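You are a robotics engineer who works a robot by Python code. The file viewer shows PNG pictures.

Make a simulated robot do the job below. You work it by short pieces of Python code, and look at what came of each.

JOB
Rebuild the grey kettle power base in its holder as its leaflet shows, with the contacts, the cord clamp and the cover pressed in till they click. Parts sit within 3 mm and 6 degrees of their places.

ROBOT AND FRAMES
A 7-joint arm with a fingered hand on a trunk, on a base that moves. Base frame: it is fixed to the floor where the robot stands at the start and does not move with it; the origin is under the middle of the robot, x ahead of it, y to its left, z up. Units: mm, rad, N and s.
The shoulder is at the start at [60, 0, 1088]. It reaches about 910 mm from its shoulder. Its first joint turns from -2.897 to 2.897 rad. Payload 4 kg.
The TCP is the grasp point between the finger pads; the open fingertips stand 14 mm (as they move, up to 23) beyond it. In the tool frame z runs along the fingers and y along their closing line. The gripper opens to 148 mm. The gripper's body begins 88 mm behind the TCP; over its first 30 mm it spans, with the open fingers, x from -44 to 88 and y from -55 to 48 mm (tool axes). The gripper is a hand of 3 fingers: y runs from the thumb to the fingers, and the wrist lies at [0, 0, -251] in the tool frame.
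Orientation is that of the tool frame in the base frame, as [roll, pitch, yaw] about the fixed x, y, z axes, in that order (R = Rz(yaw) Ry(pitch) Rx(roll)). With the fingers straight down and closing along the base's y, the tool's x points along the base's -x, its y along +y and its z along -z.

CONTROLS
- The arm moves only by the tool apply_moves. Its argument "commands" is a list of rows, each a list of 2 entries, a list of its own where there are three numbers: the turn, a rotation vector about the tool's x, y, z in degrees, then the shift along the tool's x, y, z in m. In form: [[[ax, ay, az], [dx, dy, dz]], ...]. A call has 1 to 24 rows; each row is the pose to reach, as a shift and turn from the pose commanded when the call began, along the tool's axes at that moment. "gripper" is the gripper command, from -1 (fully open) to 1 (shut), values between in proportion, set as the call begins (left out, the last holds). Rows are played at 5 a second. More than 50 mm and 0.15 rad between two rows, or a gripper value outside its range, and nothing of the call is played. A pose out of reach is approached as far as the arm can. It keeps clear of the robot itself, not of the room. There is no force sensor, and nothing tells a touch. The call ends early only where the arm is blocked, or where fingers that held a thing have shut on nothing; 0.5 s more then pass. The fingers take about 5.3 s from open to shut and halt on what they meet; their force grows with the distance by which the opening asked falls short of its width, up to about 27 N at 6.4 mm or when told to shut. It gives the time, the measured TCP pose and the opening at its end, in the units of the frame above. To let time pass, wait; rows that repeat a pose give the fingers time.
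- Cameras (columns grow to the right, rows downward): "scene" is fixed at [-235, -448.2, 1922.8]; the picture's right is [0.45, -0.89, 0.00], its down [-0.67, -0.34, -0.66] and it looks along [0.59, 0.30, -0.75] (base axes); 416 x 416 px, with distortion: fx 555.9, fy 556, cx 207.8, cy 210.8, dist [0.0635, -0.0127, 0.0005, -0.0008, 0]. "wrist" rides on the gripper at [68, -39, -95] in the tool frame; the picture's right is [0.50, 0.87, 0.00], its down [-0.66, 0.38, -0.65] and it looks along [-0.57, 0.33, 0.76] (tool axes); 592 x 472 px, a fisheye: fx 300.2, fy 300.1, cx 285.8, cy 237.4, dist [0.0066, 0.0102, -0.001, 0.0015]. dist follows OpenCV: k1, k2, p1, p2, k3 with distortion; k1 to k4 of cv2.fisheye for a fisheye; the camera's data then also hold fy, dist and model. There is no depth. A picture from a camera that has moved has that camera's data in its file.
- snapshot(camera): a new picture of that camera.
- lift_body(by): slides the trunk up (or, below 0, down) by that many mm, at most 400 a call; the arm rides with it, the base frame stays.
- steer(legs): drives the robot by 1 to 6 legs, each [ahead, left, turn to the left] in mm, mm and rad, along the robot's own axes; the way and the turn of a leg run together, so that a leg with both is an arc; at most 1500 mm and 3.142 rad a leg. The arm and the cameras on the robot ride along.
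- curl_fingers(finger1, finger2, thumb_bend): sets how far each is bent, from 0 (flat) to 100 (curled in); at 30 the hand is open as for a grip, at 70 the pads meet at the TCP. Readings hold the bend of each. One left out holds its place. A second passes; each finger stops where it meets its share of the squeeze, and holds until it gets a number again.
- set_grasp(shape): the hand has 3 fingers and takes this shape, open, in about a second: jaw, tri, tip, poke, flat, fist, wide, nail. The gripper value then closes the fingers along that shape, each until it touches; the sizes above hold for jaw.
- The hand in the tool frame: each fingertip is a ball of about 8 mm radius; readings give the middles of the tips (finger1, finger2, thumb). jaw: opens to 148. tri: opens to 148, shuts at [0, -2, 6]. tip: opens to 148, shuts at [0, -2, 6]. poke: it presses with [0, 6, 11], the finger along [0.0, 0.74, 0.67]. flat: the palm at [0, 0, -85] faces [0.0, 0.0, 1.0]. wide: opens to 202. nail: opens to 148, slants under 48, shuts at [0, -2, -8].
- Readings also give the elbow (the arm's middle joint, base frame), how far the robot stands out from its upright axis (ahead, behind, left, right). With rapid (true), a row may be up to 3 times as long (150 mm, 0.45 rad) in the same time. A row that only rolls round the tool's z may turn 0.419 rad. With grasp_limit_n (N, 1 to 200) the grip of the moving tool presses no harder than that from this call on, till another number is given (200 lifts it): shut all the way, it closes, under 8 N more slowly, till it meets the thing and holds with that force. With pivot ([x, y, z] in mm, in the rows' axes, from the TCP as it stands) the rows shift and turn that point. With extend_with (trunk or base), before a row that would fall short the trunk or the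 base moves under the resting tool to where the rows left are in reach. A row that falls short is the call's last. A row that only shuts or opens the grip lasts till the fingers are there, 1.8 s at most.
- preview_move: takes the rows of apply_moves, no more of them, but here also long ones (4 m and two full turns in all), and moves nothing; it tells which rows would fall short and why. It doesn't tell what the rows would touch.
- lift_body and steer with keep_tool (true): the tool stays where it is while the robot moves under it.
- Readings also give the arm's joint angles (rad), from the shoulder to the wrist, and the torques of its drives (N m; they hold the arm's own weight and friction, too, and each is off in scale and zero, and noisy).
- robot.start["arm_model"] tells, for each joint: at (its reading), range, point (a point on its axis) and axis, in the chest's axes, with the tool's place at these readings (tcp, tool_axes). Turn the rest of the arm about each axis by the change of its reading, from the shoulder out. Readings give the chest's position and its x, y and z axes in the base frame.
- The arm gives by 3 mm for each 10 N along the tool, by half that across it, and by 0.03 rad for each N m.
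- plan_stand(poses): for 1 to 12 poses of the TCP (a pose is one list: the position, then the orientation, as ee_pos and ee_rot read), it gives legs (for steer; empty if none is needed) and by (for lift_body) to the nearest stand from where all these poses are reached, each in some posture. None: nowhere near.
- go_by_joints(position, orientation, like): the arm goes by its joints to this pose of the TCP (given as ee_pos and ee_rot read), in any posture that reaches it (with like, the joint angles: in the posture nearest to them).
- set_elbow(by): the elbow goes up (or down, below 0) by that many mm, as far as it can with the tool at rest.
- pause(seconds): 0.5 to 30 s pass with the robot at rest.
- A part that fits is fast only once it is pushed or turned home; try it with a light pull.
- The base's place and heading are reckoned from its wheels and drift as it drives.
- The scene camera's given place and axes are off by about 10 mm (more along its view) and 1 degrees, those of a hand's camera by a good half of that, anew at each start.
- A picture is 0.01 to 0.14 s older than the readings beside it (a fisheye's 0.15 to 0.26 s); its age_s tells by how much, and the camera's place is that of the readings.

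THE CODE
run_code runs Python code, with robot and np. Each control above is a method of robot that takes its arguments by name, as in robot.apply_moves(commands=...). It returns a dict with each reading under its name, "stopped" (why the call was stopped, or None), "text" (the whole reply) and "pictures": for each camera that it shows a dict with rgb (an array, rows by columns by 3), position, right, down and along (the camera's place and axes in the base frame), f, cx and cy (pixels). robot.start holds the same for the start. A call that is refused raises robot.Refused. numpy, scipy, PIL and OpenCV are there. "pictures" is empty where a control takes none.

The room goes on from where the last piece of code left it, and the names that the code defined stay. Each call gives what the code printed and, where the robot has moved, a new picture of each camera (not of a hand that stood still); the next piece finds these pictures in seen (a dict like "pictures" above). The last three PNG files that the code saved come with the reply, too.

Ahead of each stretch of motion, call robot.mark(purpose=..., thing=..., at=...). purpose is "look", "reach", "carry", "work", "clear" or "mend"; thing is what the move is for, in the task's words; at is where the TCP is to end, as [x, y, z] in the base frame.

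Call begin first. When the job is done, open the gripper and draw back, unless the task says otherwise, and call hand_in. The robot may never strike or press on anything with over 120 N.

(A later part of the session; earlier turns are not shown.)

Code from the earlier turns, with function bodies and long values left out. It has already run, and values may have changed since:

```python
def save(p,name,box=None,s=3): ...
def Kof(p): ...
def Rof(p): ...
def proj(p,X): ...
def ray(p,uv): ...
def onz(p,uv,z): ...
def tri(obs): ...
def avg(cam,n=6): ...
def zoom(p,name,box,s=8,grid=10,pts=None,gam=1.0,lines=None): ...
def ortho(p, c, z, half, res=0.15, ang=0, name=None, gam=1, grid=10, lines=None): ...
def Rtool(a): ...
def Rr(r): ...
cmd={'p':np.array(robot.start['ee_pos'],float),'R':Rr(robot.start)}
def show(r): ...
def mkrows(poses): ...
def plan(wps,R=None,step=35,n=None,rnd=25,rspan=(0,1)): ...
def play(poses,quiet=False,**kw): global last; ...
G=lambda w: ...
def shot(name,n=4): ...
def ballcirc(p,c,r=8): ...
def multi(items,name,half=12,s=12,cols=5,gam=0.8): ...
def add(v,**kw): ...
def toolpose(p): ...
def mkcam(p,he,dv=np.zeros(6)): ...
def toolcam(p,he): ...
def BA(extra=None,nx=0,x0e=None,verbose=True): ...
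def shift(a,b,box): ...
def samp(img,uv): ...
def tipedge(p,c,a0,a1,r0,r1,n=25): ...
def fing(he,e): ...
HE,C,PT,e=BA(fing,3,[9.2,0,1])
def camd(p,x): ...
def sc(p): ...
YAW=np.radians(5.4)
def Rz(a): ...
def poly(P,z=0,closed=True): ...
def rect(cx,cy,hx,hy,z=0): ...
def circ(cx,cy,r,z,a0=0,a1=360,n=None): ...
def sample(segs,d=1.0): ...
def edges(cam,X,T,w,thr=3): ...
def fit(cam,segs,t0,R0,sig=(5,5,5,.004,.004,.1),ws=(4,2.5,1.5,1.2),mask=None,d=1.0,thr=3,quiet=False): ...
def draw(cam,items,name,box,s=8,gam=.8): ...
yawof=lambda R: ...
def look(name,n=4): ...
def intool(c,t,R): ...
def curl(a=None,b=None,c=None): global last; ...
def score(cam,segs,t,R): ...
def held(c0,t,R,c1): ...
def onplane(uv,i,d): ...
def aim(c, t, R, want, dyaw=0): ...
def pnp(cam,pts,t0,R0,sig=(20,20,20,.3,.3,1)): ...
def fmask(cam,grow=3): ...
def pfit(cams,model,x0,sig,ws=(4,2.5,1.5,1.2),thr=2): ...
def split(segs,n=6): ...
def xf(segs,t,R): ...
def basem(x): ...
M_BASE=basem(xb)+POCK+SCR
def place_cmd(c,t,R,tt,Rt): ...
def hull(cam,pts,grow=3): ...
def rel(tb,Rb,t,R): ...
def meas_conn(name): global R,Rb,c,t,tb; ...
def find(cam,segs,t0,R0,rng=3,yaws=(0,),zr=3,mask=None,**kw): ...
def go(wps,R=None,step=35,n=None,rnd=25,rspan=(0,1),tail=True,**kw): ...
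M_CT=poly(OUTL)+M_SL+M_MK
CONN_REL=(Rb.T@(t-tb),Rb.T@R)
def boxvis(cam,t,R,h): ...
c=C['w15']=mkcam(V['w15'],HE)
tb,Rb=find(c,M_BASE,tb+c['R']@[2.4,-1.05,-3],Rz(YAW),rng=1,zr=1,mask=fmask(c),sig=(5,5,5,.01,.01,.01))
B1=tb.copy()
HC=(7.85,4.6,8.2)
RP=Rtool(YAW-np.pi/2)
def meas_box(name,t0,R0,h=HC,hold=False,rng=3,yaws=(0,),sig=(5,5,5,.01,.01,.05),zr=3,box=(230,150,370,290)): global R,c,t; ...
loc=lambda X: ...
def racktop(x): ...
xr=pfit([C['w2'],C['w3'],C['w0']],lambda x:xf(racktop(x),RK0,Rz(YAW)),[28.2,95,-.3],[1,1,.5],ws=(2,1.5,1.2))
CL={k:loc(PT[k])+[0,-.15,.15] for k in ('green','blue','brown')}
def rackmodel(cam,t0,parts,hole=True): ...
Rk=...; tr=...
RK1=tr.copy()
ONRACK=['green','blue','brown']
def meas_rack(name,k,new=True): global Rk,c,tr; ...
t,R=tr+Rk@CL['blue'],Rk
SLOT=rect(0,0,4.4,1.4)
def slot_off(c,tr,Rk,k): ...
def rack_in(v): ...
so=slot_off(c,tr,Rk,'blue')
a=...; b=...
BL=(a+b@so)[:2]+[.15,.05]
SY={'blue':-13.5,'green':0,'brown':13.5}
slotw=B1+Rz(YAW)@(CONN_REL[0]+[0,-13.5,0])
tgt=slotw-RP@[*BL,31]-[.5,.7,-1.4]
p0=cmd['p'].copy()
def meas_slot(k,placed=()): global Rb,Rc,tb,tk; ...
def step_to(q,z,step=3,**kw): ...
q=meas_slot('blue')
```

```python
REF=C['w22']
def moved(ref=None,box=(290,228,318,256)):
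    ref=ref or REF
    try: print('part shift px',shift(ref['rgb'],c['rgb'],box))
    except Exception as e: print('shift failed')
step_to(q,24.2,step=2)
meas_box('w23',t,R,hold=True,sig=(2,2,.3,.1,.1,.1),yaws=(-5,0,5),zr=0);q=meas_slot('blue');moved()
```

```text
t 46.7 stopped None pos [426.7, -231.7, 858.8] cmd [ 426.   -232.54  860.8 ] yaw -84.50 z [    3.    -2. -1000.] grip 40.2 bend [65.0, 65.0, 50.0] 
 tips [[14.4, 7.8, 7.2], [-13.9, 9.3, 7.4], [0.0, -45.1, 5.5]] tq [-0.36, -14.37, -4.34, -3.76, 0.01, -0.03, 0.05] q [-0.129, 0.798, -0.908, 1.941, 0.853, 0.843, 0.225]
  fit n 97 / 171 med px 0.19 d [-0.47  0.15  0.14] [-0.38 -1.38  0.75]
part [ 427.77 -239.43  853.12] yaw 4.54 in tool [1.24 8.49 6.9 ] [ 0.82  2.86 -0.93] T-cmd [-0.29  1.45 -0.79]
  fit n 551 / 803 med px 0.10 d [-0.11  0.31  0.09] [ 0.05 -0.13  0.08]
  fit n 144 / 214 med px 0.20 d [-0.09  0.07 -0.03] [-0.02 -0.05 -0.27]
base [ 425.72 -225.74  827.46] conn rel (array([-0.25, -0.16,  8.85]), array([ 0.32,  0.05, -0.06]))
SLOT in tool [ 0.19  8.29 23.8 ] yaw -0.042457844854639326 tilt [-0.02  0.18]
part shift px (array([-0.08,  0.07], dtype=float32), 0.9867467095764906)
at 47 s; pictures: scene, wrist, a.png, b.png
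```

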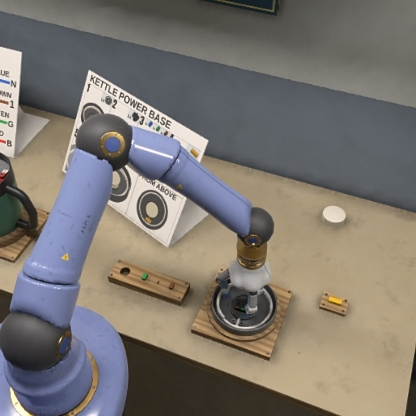

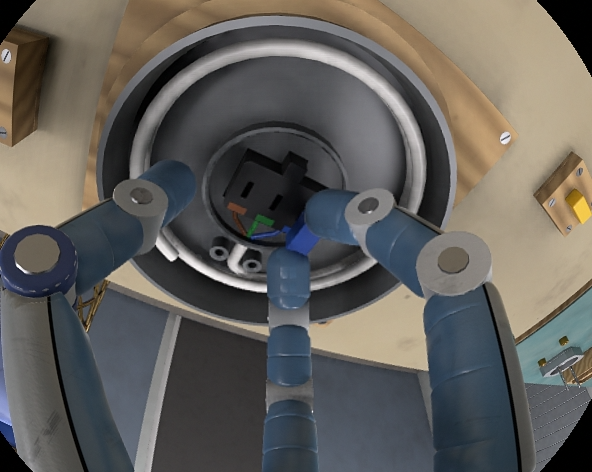

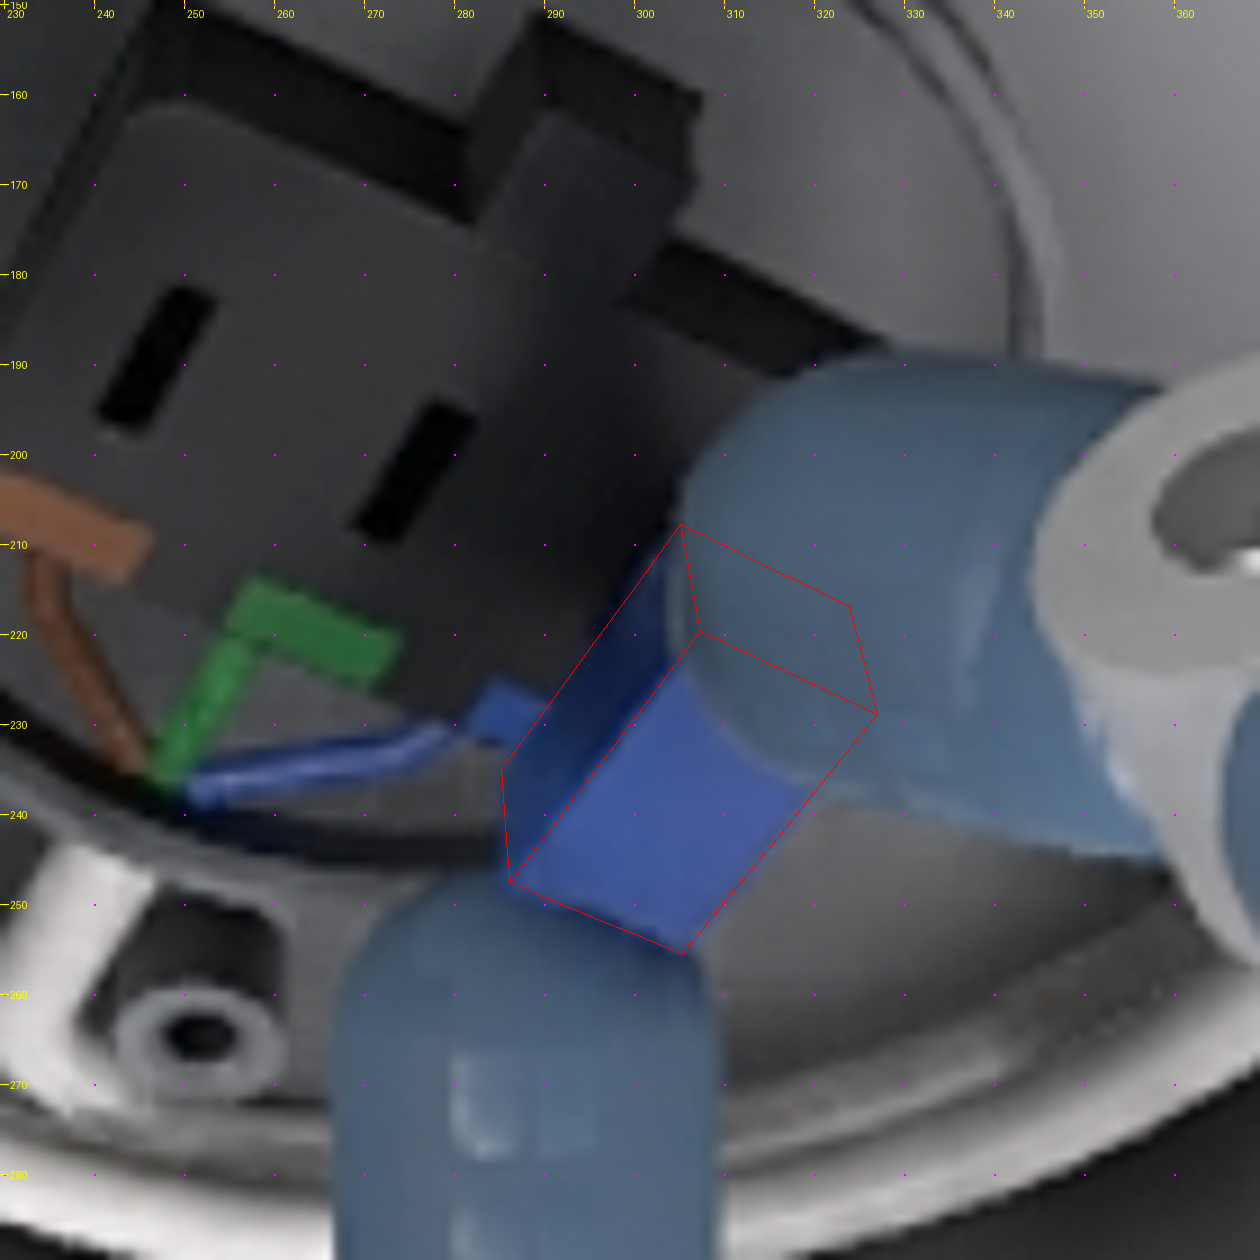

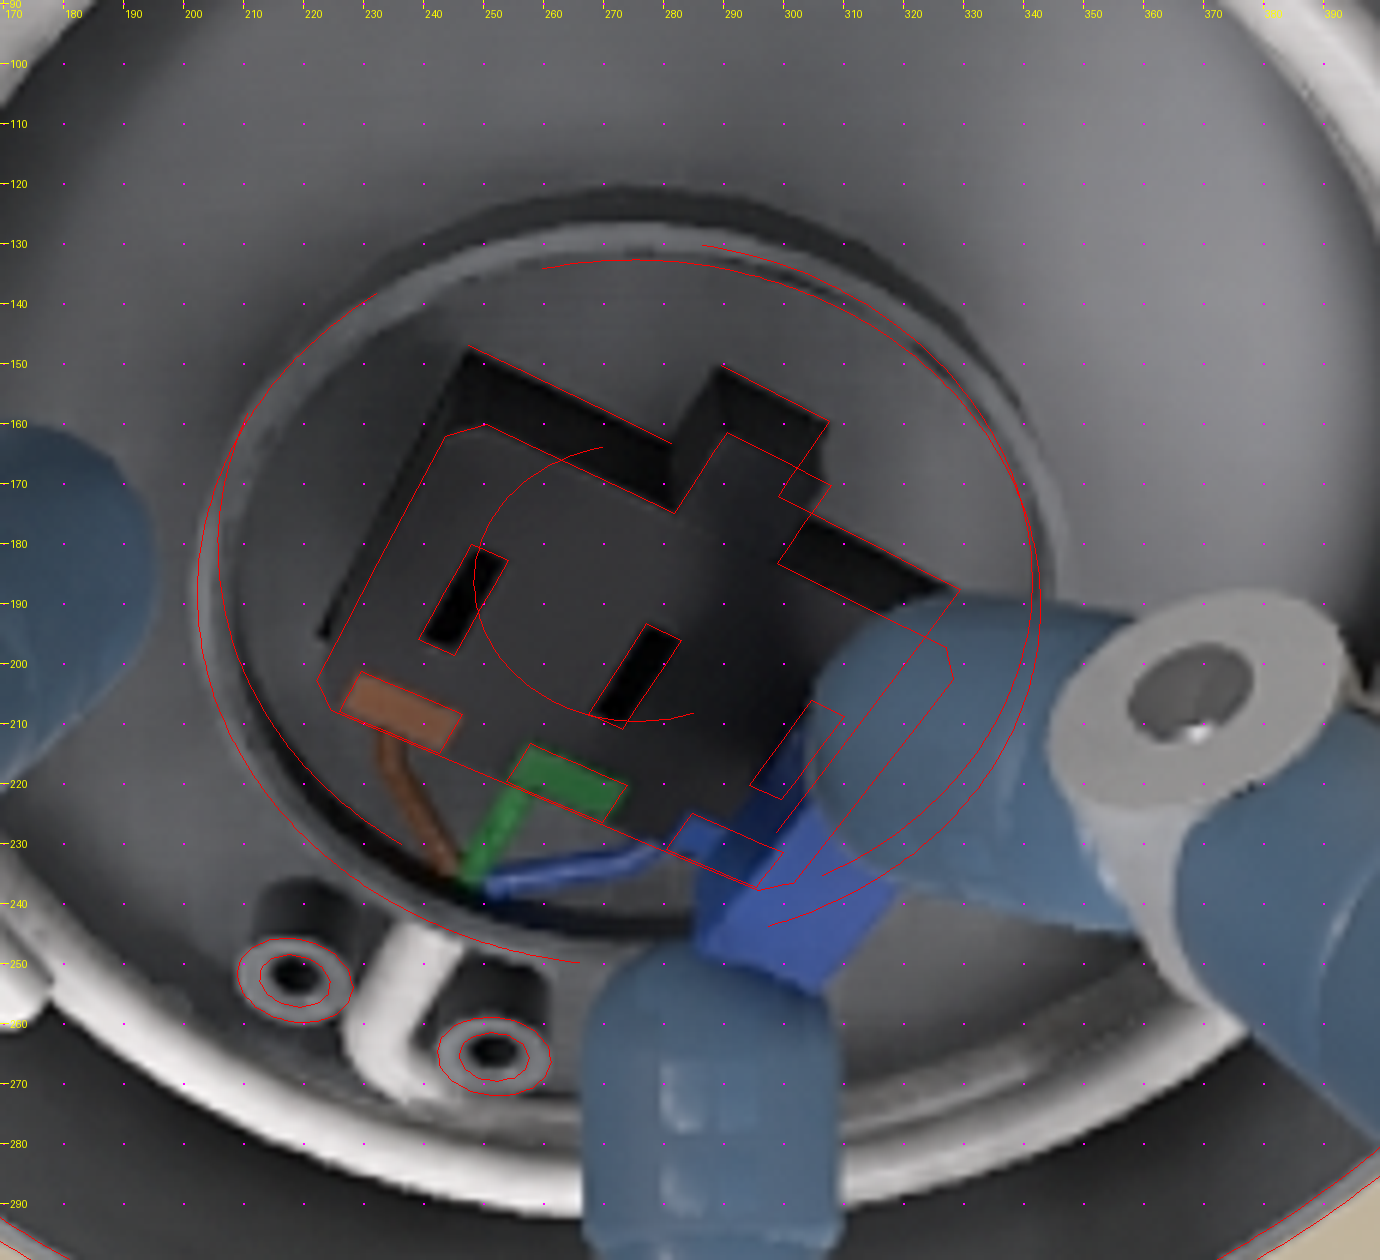

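```python
step_to(q,20.3,step=1.6)
meas_box('w24',t,R,hold=True,sig=(2,2,.3,.1,.1,.1),yaws=(-5,0,5),zr=0);q=meas_slot('blue');moved()
```

```text
t 47.8 stopped None pos [426.0, -232.1, 856.4] cmd [ 425.94 -232.66  857.29] yaw -84.50 z [    1.    -2. -1000.] grip 40.2 bend [65.0, 65.0, 50.0] 
 tips [[14.4, 7.8, 7.2], [-13.9, 9.3, 7.4], [0.0, -45.1, 5.5]] tq [-0.37, -14.43, -4.32, -3.9, 0.01, -0.07, 0.05] q [-0.124, 0.805, -0.899, 1.941, 0.86, 0.836, 0.22]
  fit n 95 / 171 med px 0.20 d [ 0.02 -0.1  -0.25] [ 0.52  2.36 -0.2 ]
part [ 427.68 -240.23  849.69] yaw 4.41 in tool [1.25 8.59 7.16] [ 1.35  5.22 -1.13] T-cmd [-0.33  0.87 -0.46]
  fit n 539 / 803 med px 0.10 d [ 0.15  0.01 -0.02] [ 0.02 -0.05  0.11]
  fit n 138 / 214 med px 0.31 d [ 0.24  0.05 -0.04] [-0.   -0.14  0.3 ]
base [ 425.51 -226.51  827.94] conn rel (array([ 0.08, -0.19,  8.85]), array([ 0.34, -0.04,  0.51]))
SLOT in tool [ 0.58  8.38 20.14] yaw 0.5183002997666 tilt [0.02 0.13]
part shift px (array([-0.74,  0.34], dtype=float32), 0.9382478460207154)
at 48 s; pictures: scene, wrist, a.png, b.png
```

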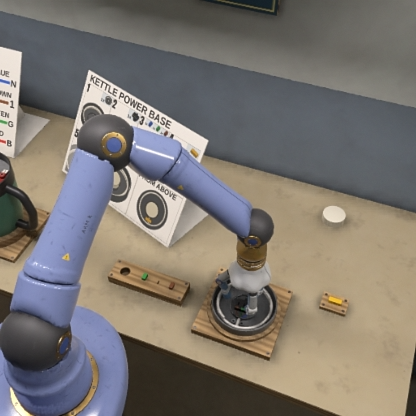

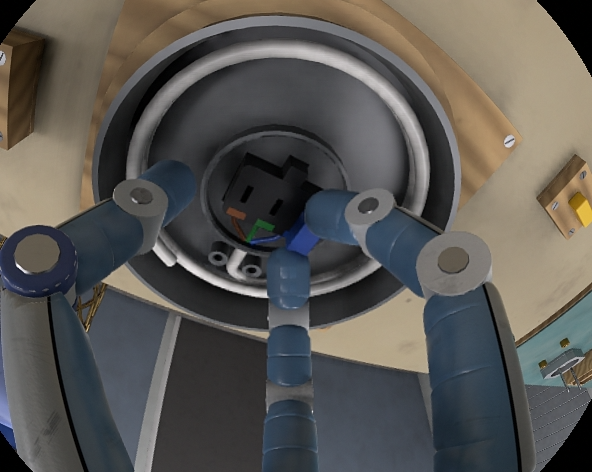

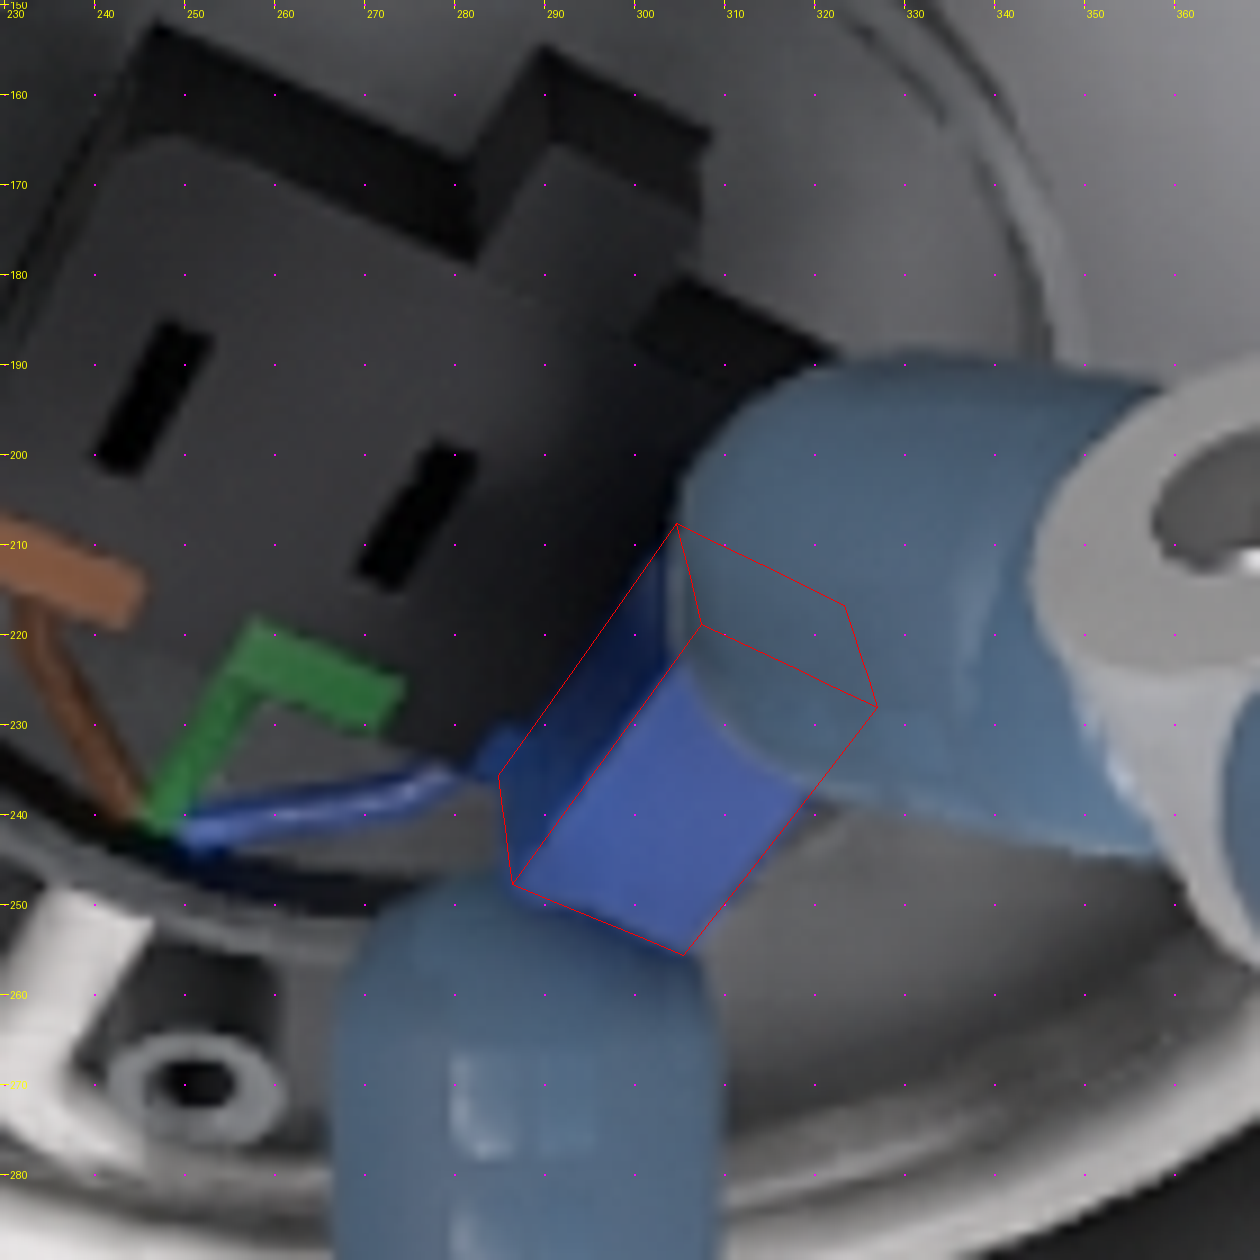

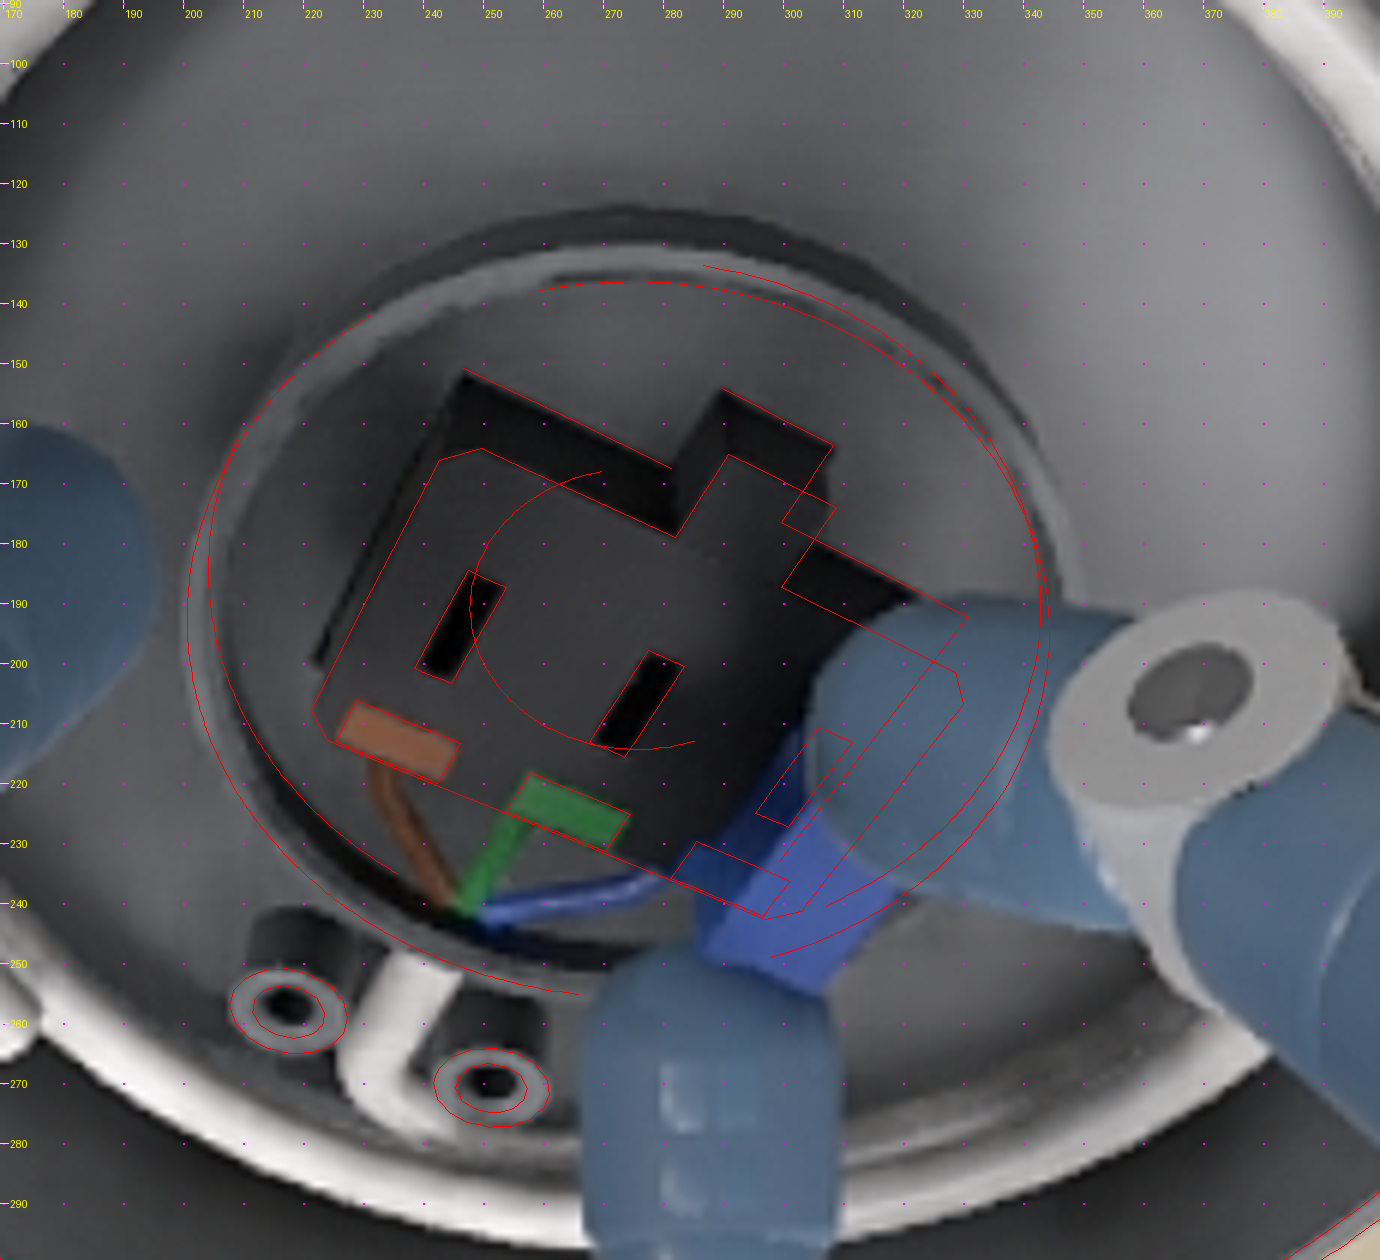

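```python
BL=np.array([.7,8.3])
robot.mark(purpose='work',thing='blue contact',at=(cmd['p']-[0,0,5]).tolist())
step_to(q,15.6,step=2)
meas_box('w25',t,R,hold=True,sig=(2,2,.3,.1,.1,.1),yaws=(-5,0,5),zr=0);q=meas_slot('blue');moved()
```

```text
t 48.9 stopped None pos [426.6, -231.5, 851.1] cmd [ 425.83 -232.76  852.75] yaw -84.50 z [    1.    -2. -1000.] grip 40.2 bend [65.0, 65.0, 50.0] 
 tips [[14.4, 7.8, 7.2], [-13.9, 9.3, 7.4], [0.0, -45.1, 5.5]] tq [-0.41, -14.69, -4.29, -3.8, 0.08, -0.05, 0.02] q [-0.119, 0.812, -0.89, 1.941, 0.867, 0.829, 0.215]
  fit n 86 / 171 med px 0.10 d [ 0.98 -0.09  0.13] [-0.26  8.28 -4.51]
part [ 429.2  -239.69  844.2 ] yaw -0.07 in tool [2.24 8.69 7.12] [ 0.97 13.55 -5.54] T-cmd [ 0.31  1.53 -1.45]
  fit n 522 / 803 med px 0.10 d [ 0.18 -0.21  0.08] [ 0.   -0.12  0.1 ]
  fit n 131 / 214 med px 0.30 d [ 0.47  0.54 -0.04] [-0.   -0.15 -0.39]
base [ 426.06 -226.23  826.84] conn rel (array([0.31, 0.3 , 8.85]), array([ 0.33, -0.05, -0.19]))
SLOT in tool [ 0.63  8.18 15.71] yaw -0.16453547731572193 tilt [-0.03  0.12]
part shift px (array([-3.64,  0.57], dtype=float32), 0.7512226068675993)
at 49 s; pictures: scene, wrist, a.png, b.png
```

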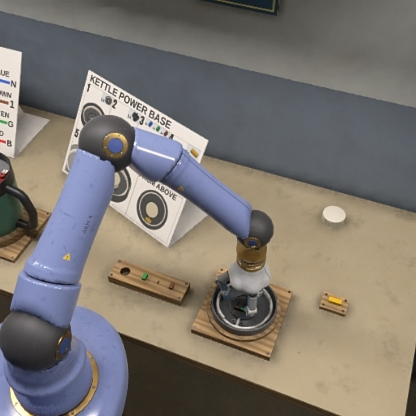

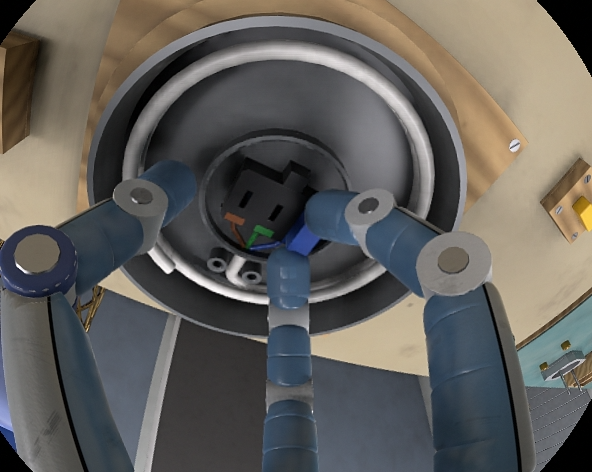

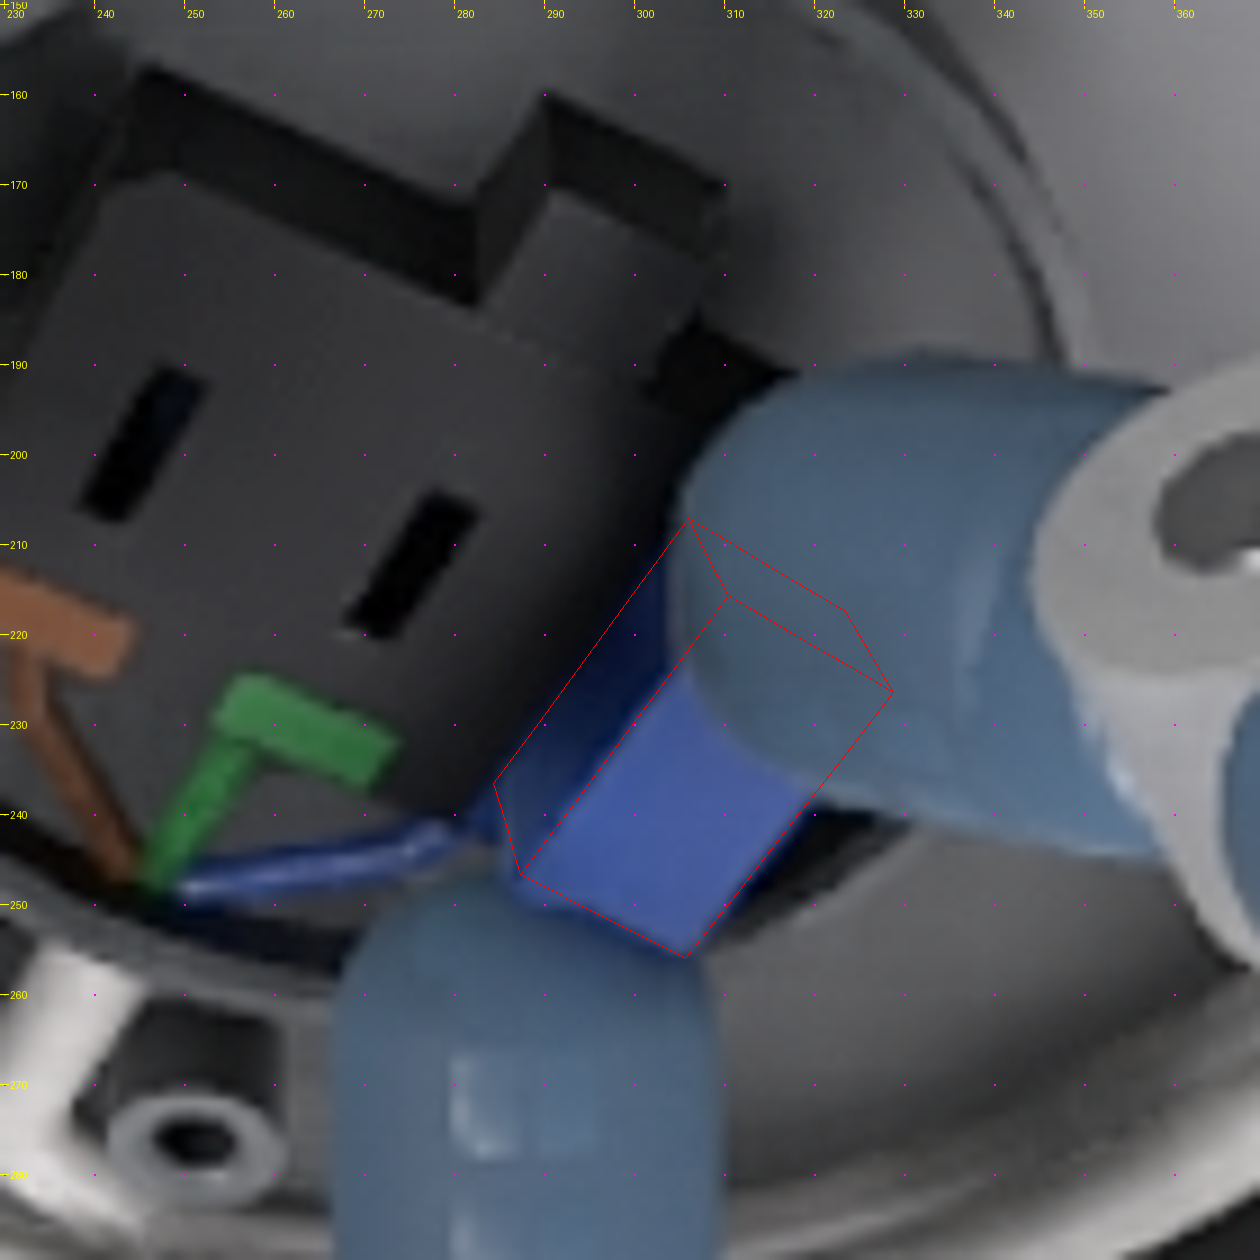

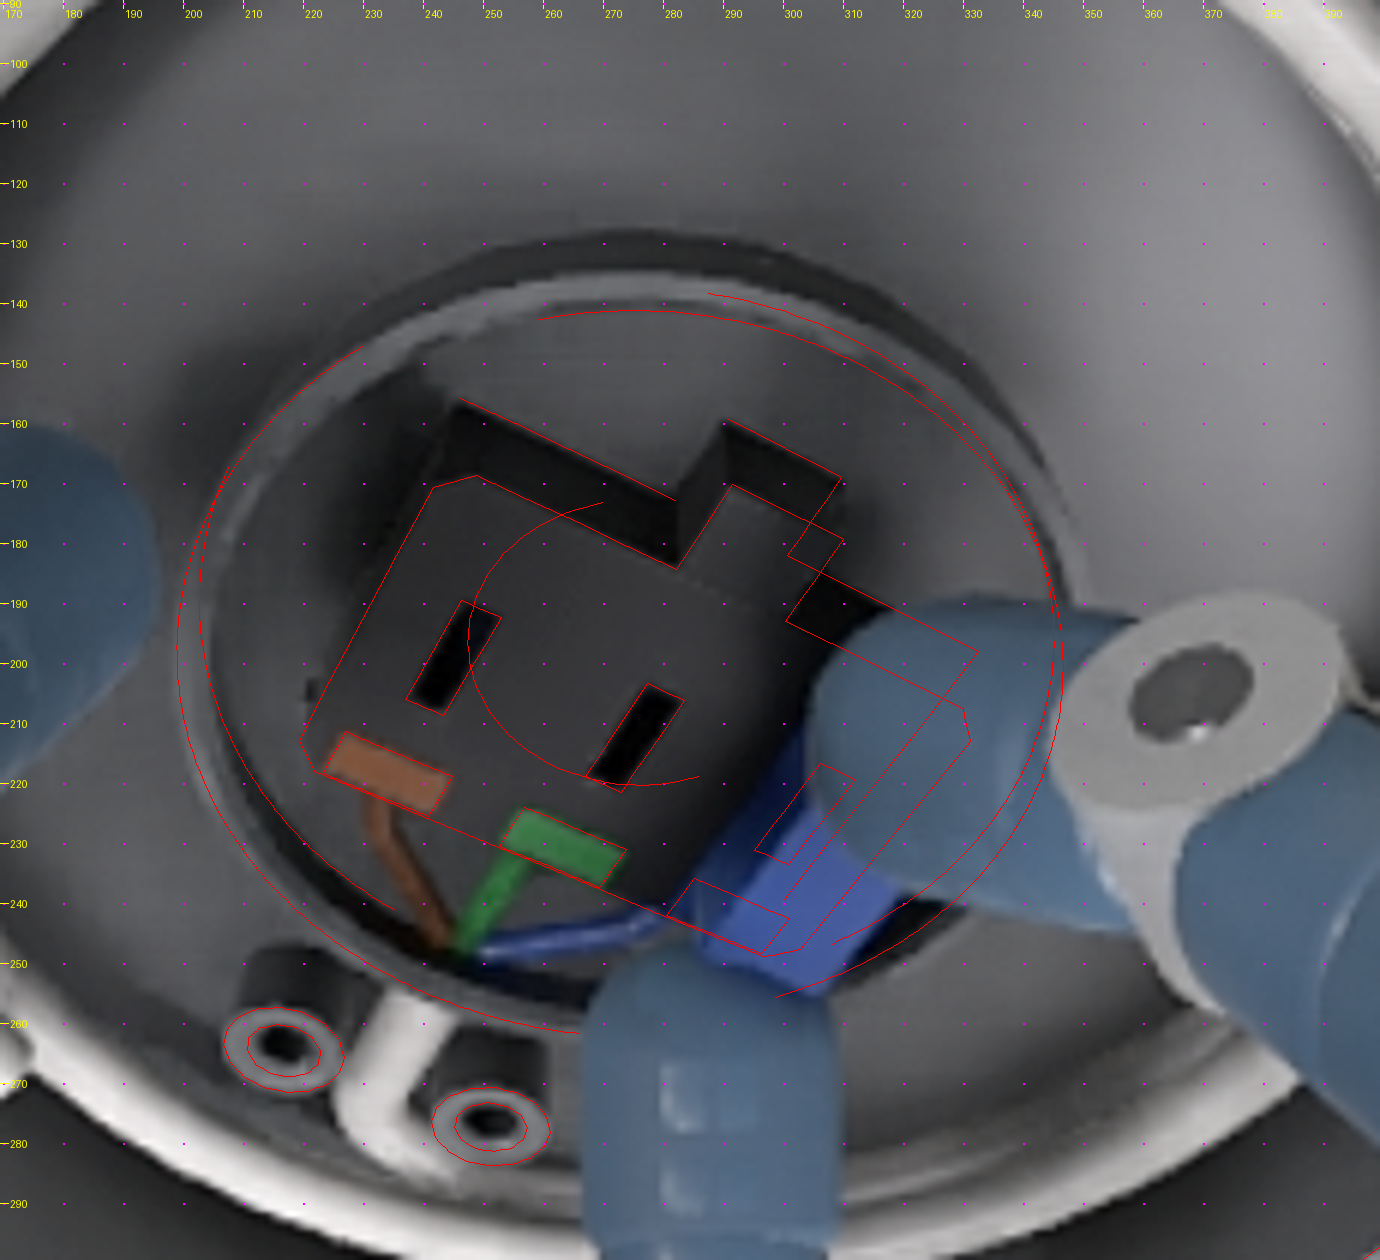

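```python
go([cmd['p']+[0,0,-2.5]],step=1.5)
c0=c;c=look('w26');t,R=c['T']+c['R']@[1,8.5,6.5],Rz(YAW);q=meas_slot('blue')
zoom(c,'a.png',(230,150,370,290),9,gam=.6)
```

```text
t 50.0 stopped None pos [425.6, -232.1, 850.0] cmd [ 425.83 -232.76  850.25] yaw -84.50 z [    1.    -4. -1000.] grip 40.2 bend [65.0, 65.0, 50.0] 
 tips [[13.7, 8.0, 6.4], [-14.4, 9.3, 7.5], [0.0, -45.1, 5.5]] tq [-0.68, -13.88, -3.77, -3.81, 0.16, 0.02, 0.04] q [-0.115, 0.813, -0.887, 1.943, 0.871, 0.824, 0.213]
  fit n 524 / 803 med px 0.10 d [-0.23  0.16  0.3 ] [-0.03 -0.06  0.09]
  fit n 131 / 214 med px 0.30 d [ 0.49  0.55 -0.04] [ 0.02 -0.12 -0.19]
base [ 425.11 -225.9   827.06] conn rel (array([0.33, 0.32, 8.84]), array([ 0.36, -0.02,  0.01]))
SLOT in tool [ 0.91  8.06 14.04] yaw 0.03451231453238002 tilt [-0.02  0.19]
at 50 s; pictures: scene, wrist, b.png, a.png
```

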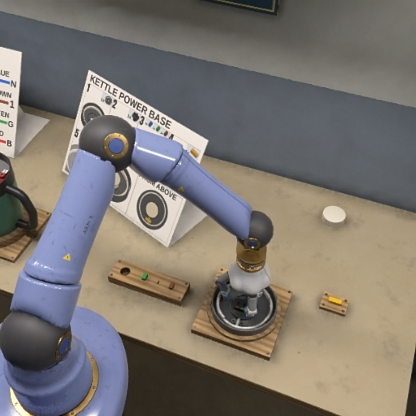

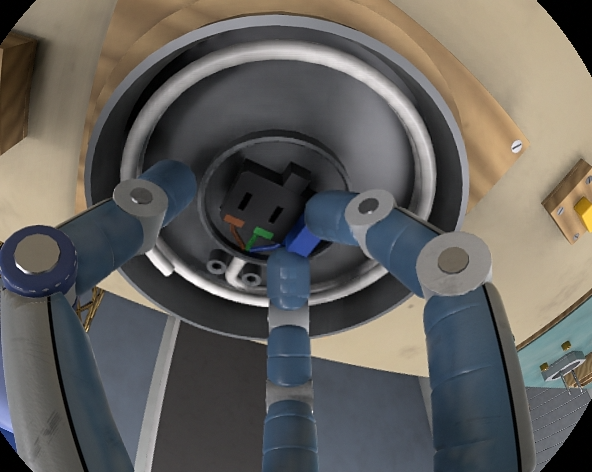

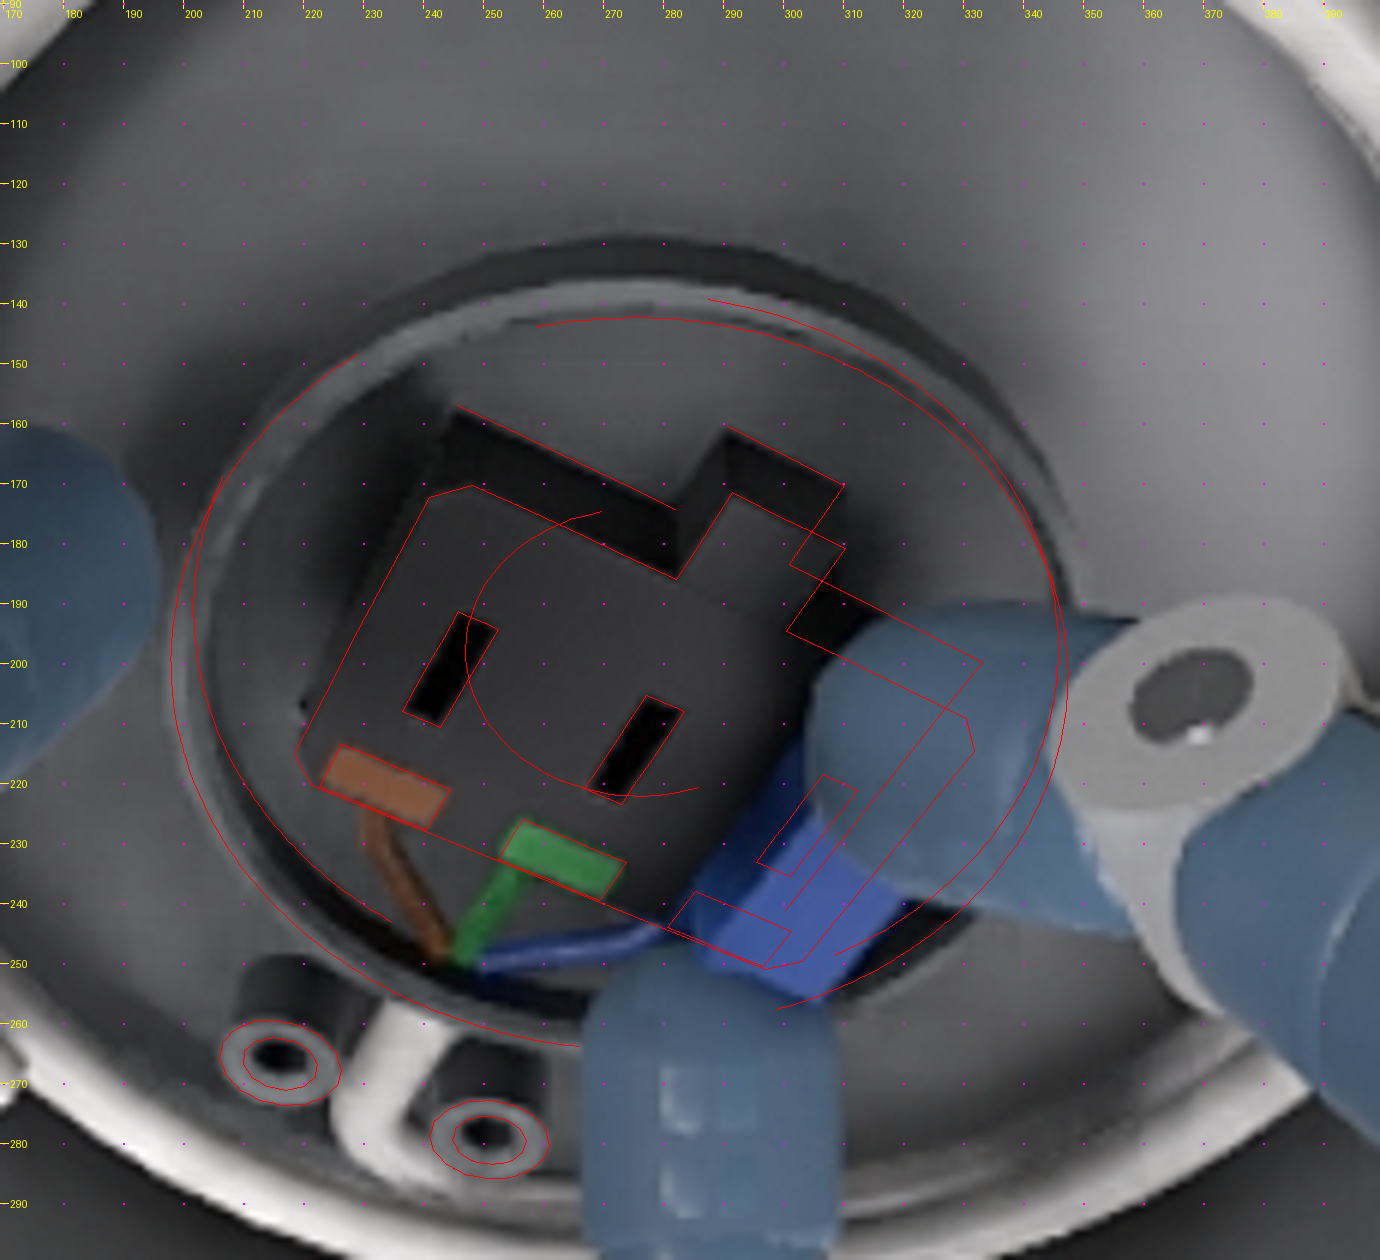

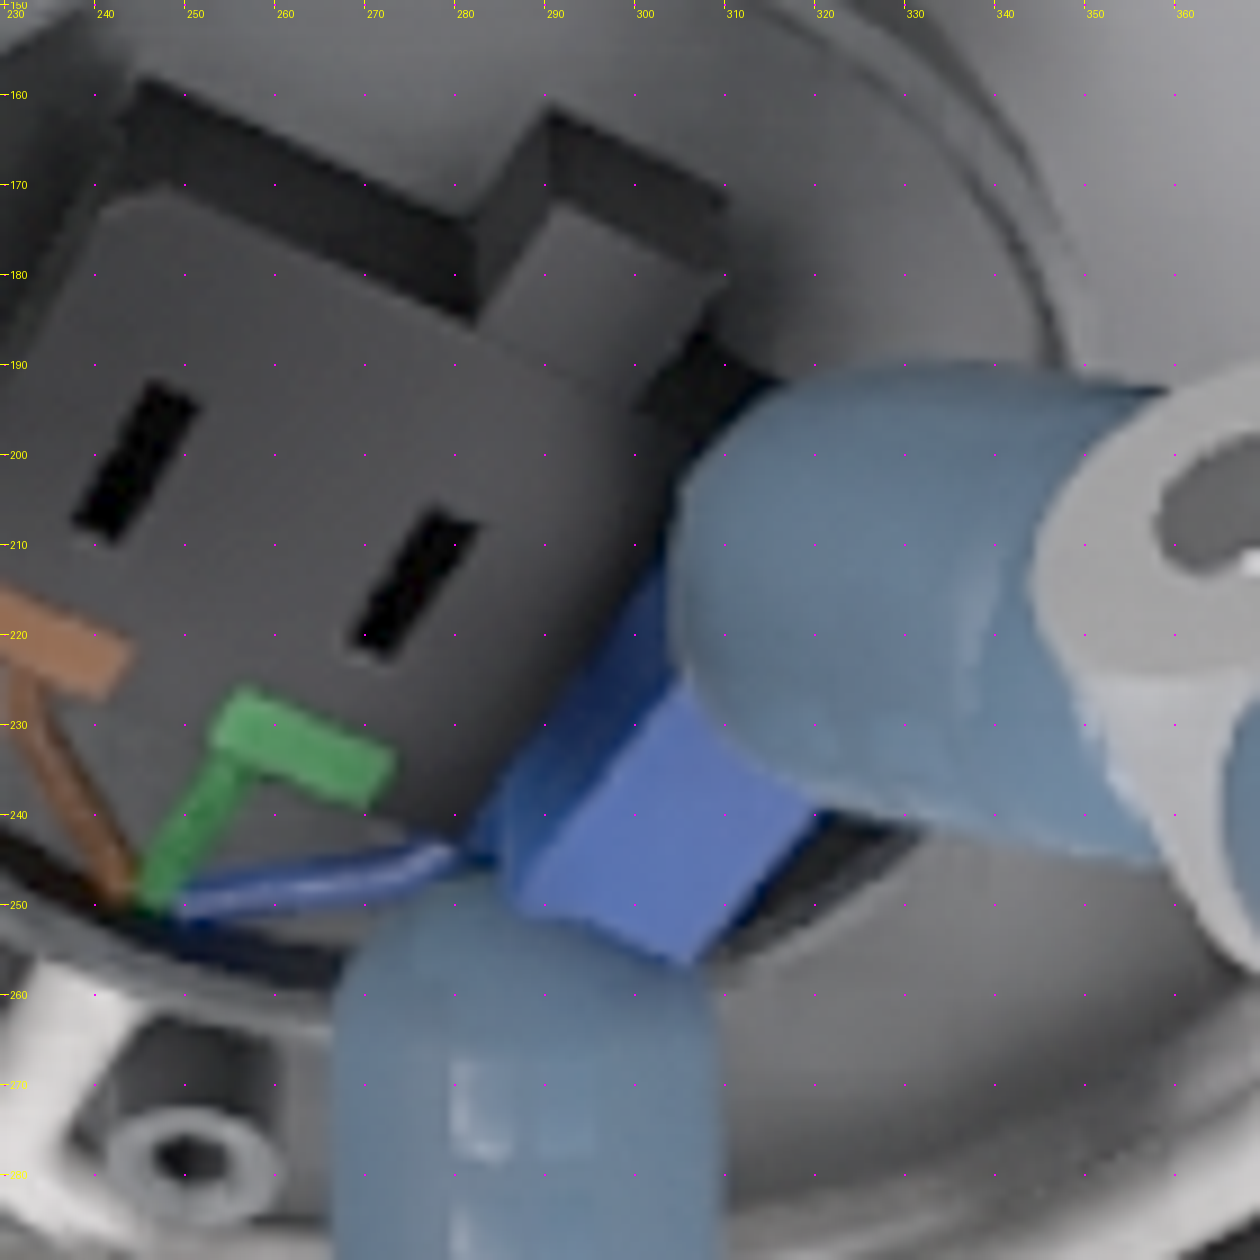

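```python
curl(62.5,62.5)
p0=cmd['p'].copy();d=cmd['R']@[q[0]-0,q[1]-4.0,0]
go([p0+[0,0,12],p0+d+[0,0,15]],step=6,rnd=2,tail=False)
go([cmd['p']],n=1,tail=False,gripper=1)
c=look('w27')
def meas_all(placed,quiet=False):
    global tb,Rb,tk,Rc
    m=fmask(c)
    for j in placed: m|=hull(c,B1+np.array([(a,b+SY[j],z) for a in(-9,9) for b in (-5.5,5.5) for z in (8,21)])@Rz(YAW).T,2)
    tb,Rb=find(c,M_BASE,B1,Rz(YAW),rng=3,mask=m,sig=(5,5,5,.01,.01,.01))
    tk,Rc=fit(c,M_CT,tb+Rb@[0,0,8.87],Rb,sig=(1,1,.05,.002,.002,.02),mask=m,ws=(2,1.5,1.2,1.2))
    print('base in tool',c['R'].T@(tb-c['T']),'conn rel',rel(tb,Rb,tk,Rc));it=[];out={}
    for j in placed:
        t0=tk+Rc@[0,SY[j],9.5];M=boxvis(c,t0,Rc,HC);mm=fmask(c,1)
        for o in placed:
            if (SY[o]-SY[j])*(Rc.T@(c['position']-t0))[1]>0: mm|=hull(c,tk+np.array([(a,b+SY[o],z) for a in(-8,8) for b in (-4.6,4.6) for z in (0,9.5)])@Rc.T,1)
        a,b=find(c,M,t0,Rc,rng=0,zr=2.4,sig=(.25,.25,3,.01,.01,.04),mask=mm,d=.5,quiet=True);print(j,'rel conn',rel(tk,Rc,a,b),'in tool',c['R'].T@(a-c['T']));it.append((M,a,b));out[j]=c['R'].T@(a-c['T'])
    draw(c,it+[(M_CT,tk,Rc)],'a.png',(210,140,360,280),9,gam=.6);return out
o=meas_all(['blue'])
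```

```text
t 51.2 stopped None pos [425.9, -232.0, 849.5] cmd [ 425.83 -232.76  850.25] yaw -84.50 z [    1.    -2. -1000.] grip 44.6 bend [62.0, 62.0, 50.0] 
 tips [[20.1, 10.6, 6.3], [-19.0, 12.0, 6.1], [0.0, -45.1, 5.5]] tq [-0.29, -14.33, -4.39, -3.82, 0.02, -0.04, 0.03] q [-0.115, 0.815, -0.885, 1.941, 0.873, 0.824, 0.213]
t 52.3 stopped None pos [426.7, -236.4, 864.5] cmd [ 427.12 -236.72  865.25] yaw -84.50 z [    3.    -2. -1000.] grip 44.6 bend [62.0, 62.0, 50.0] 
 tips [[20.1, 10.6, 6.3], [-19.3, 11.1, 6.0], [0.0, -45.1, 5.5]] tq [0.04, -13.7, -4.34, -3.95, 0.01, -0.03, 0.06] q [-0.12, 0.794, -0.911, 1.925, 0.84, 0.857, 0.232]
t 54.8 stopped None pos [426.4, -236.4, 864.3] cmd [ 427.12 -236.72  865.25] yaw -84.50 z [    3.    -2. -1000.] grip 0.0 bend [70.0, 70.0, 70.0] 
 tips [[6.8, 3.4, 7.4], [-6.2, 4.0, 7.8], [-0.3, -8.0, 7.1]] tq [-0.29, -14.31, -4.46, -3.95, 0.01, -0.11, 0.05] q [-0.122, 0.794, -0.911, 1.925, 0.84, 0.855, 0.232]
  fit n 517 / 803 med px 0.10 d [ 0.04 -0.15  0.32] [ 0.06 -0.11  0.03]
  fit n 99 / 214 med px 0.19 d [ 0.1   0.19 -0.02] [-0.   -0.04  0.11]
base in tool [-0.5  -9.53 37.1 ] conn rel (array([0.1 , 0.19, 8.85]), array([-0.  , -0.04,  0.11]))
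blue rel conn (array([ -0.05, -13.43,   8.69]), array([ 0.25,  0.11, -1.12])) in tool [-0.45  3.77 19.6 ]
at 55 s; pictures: scene, wrist, a.png
```

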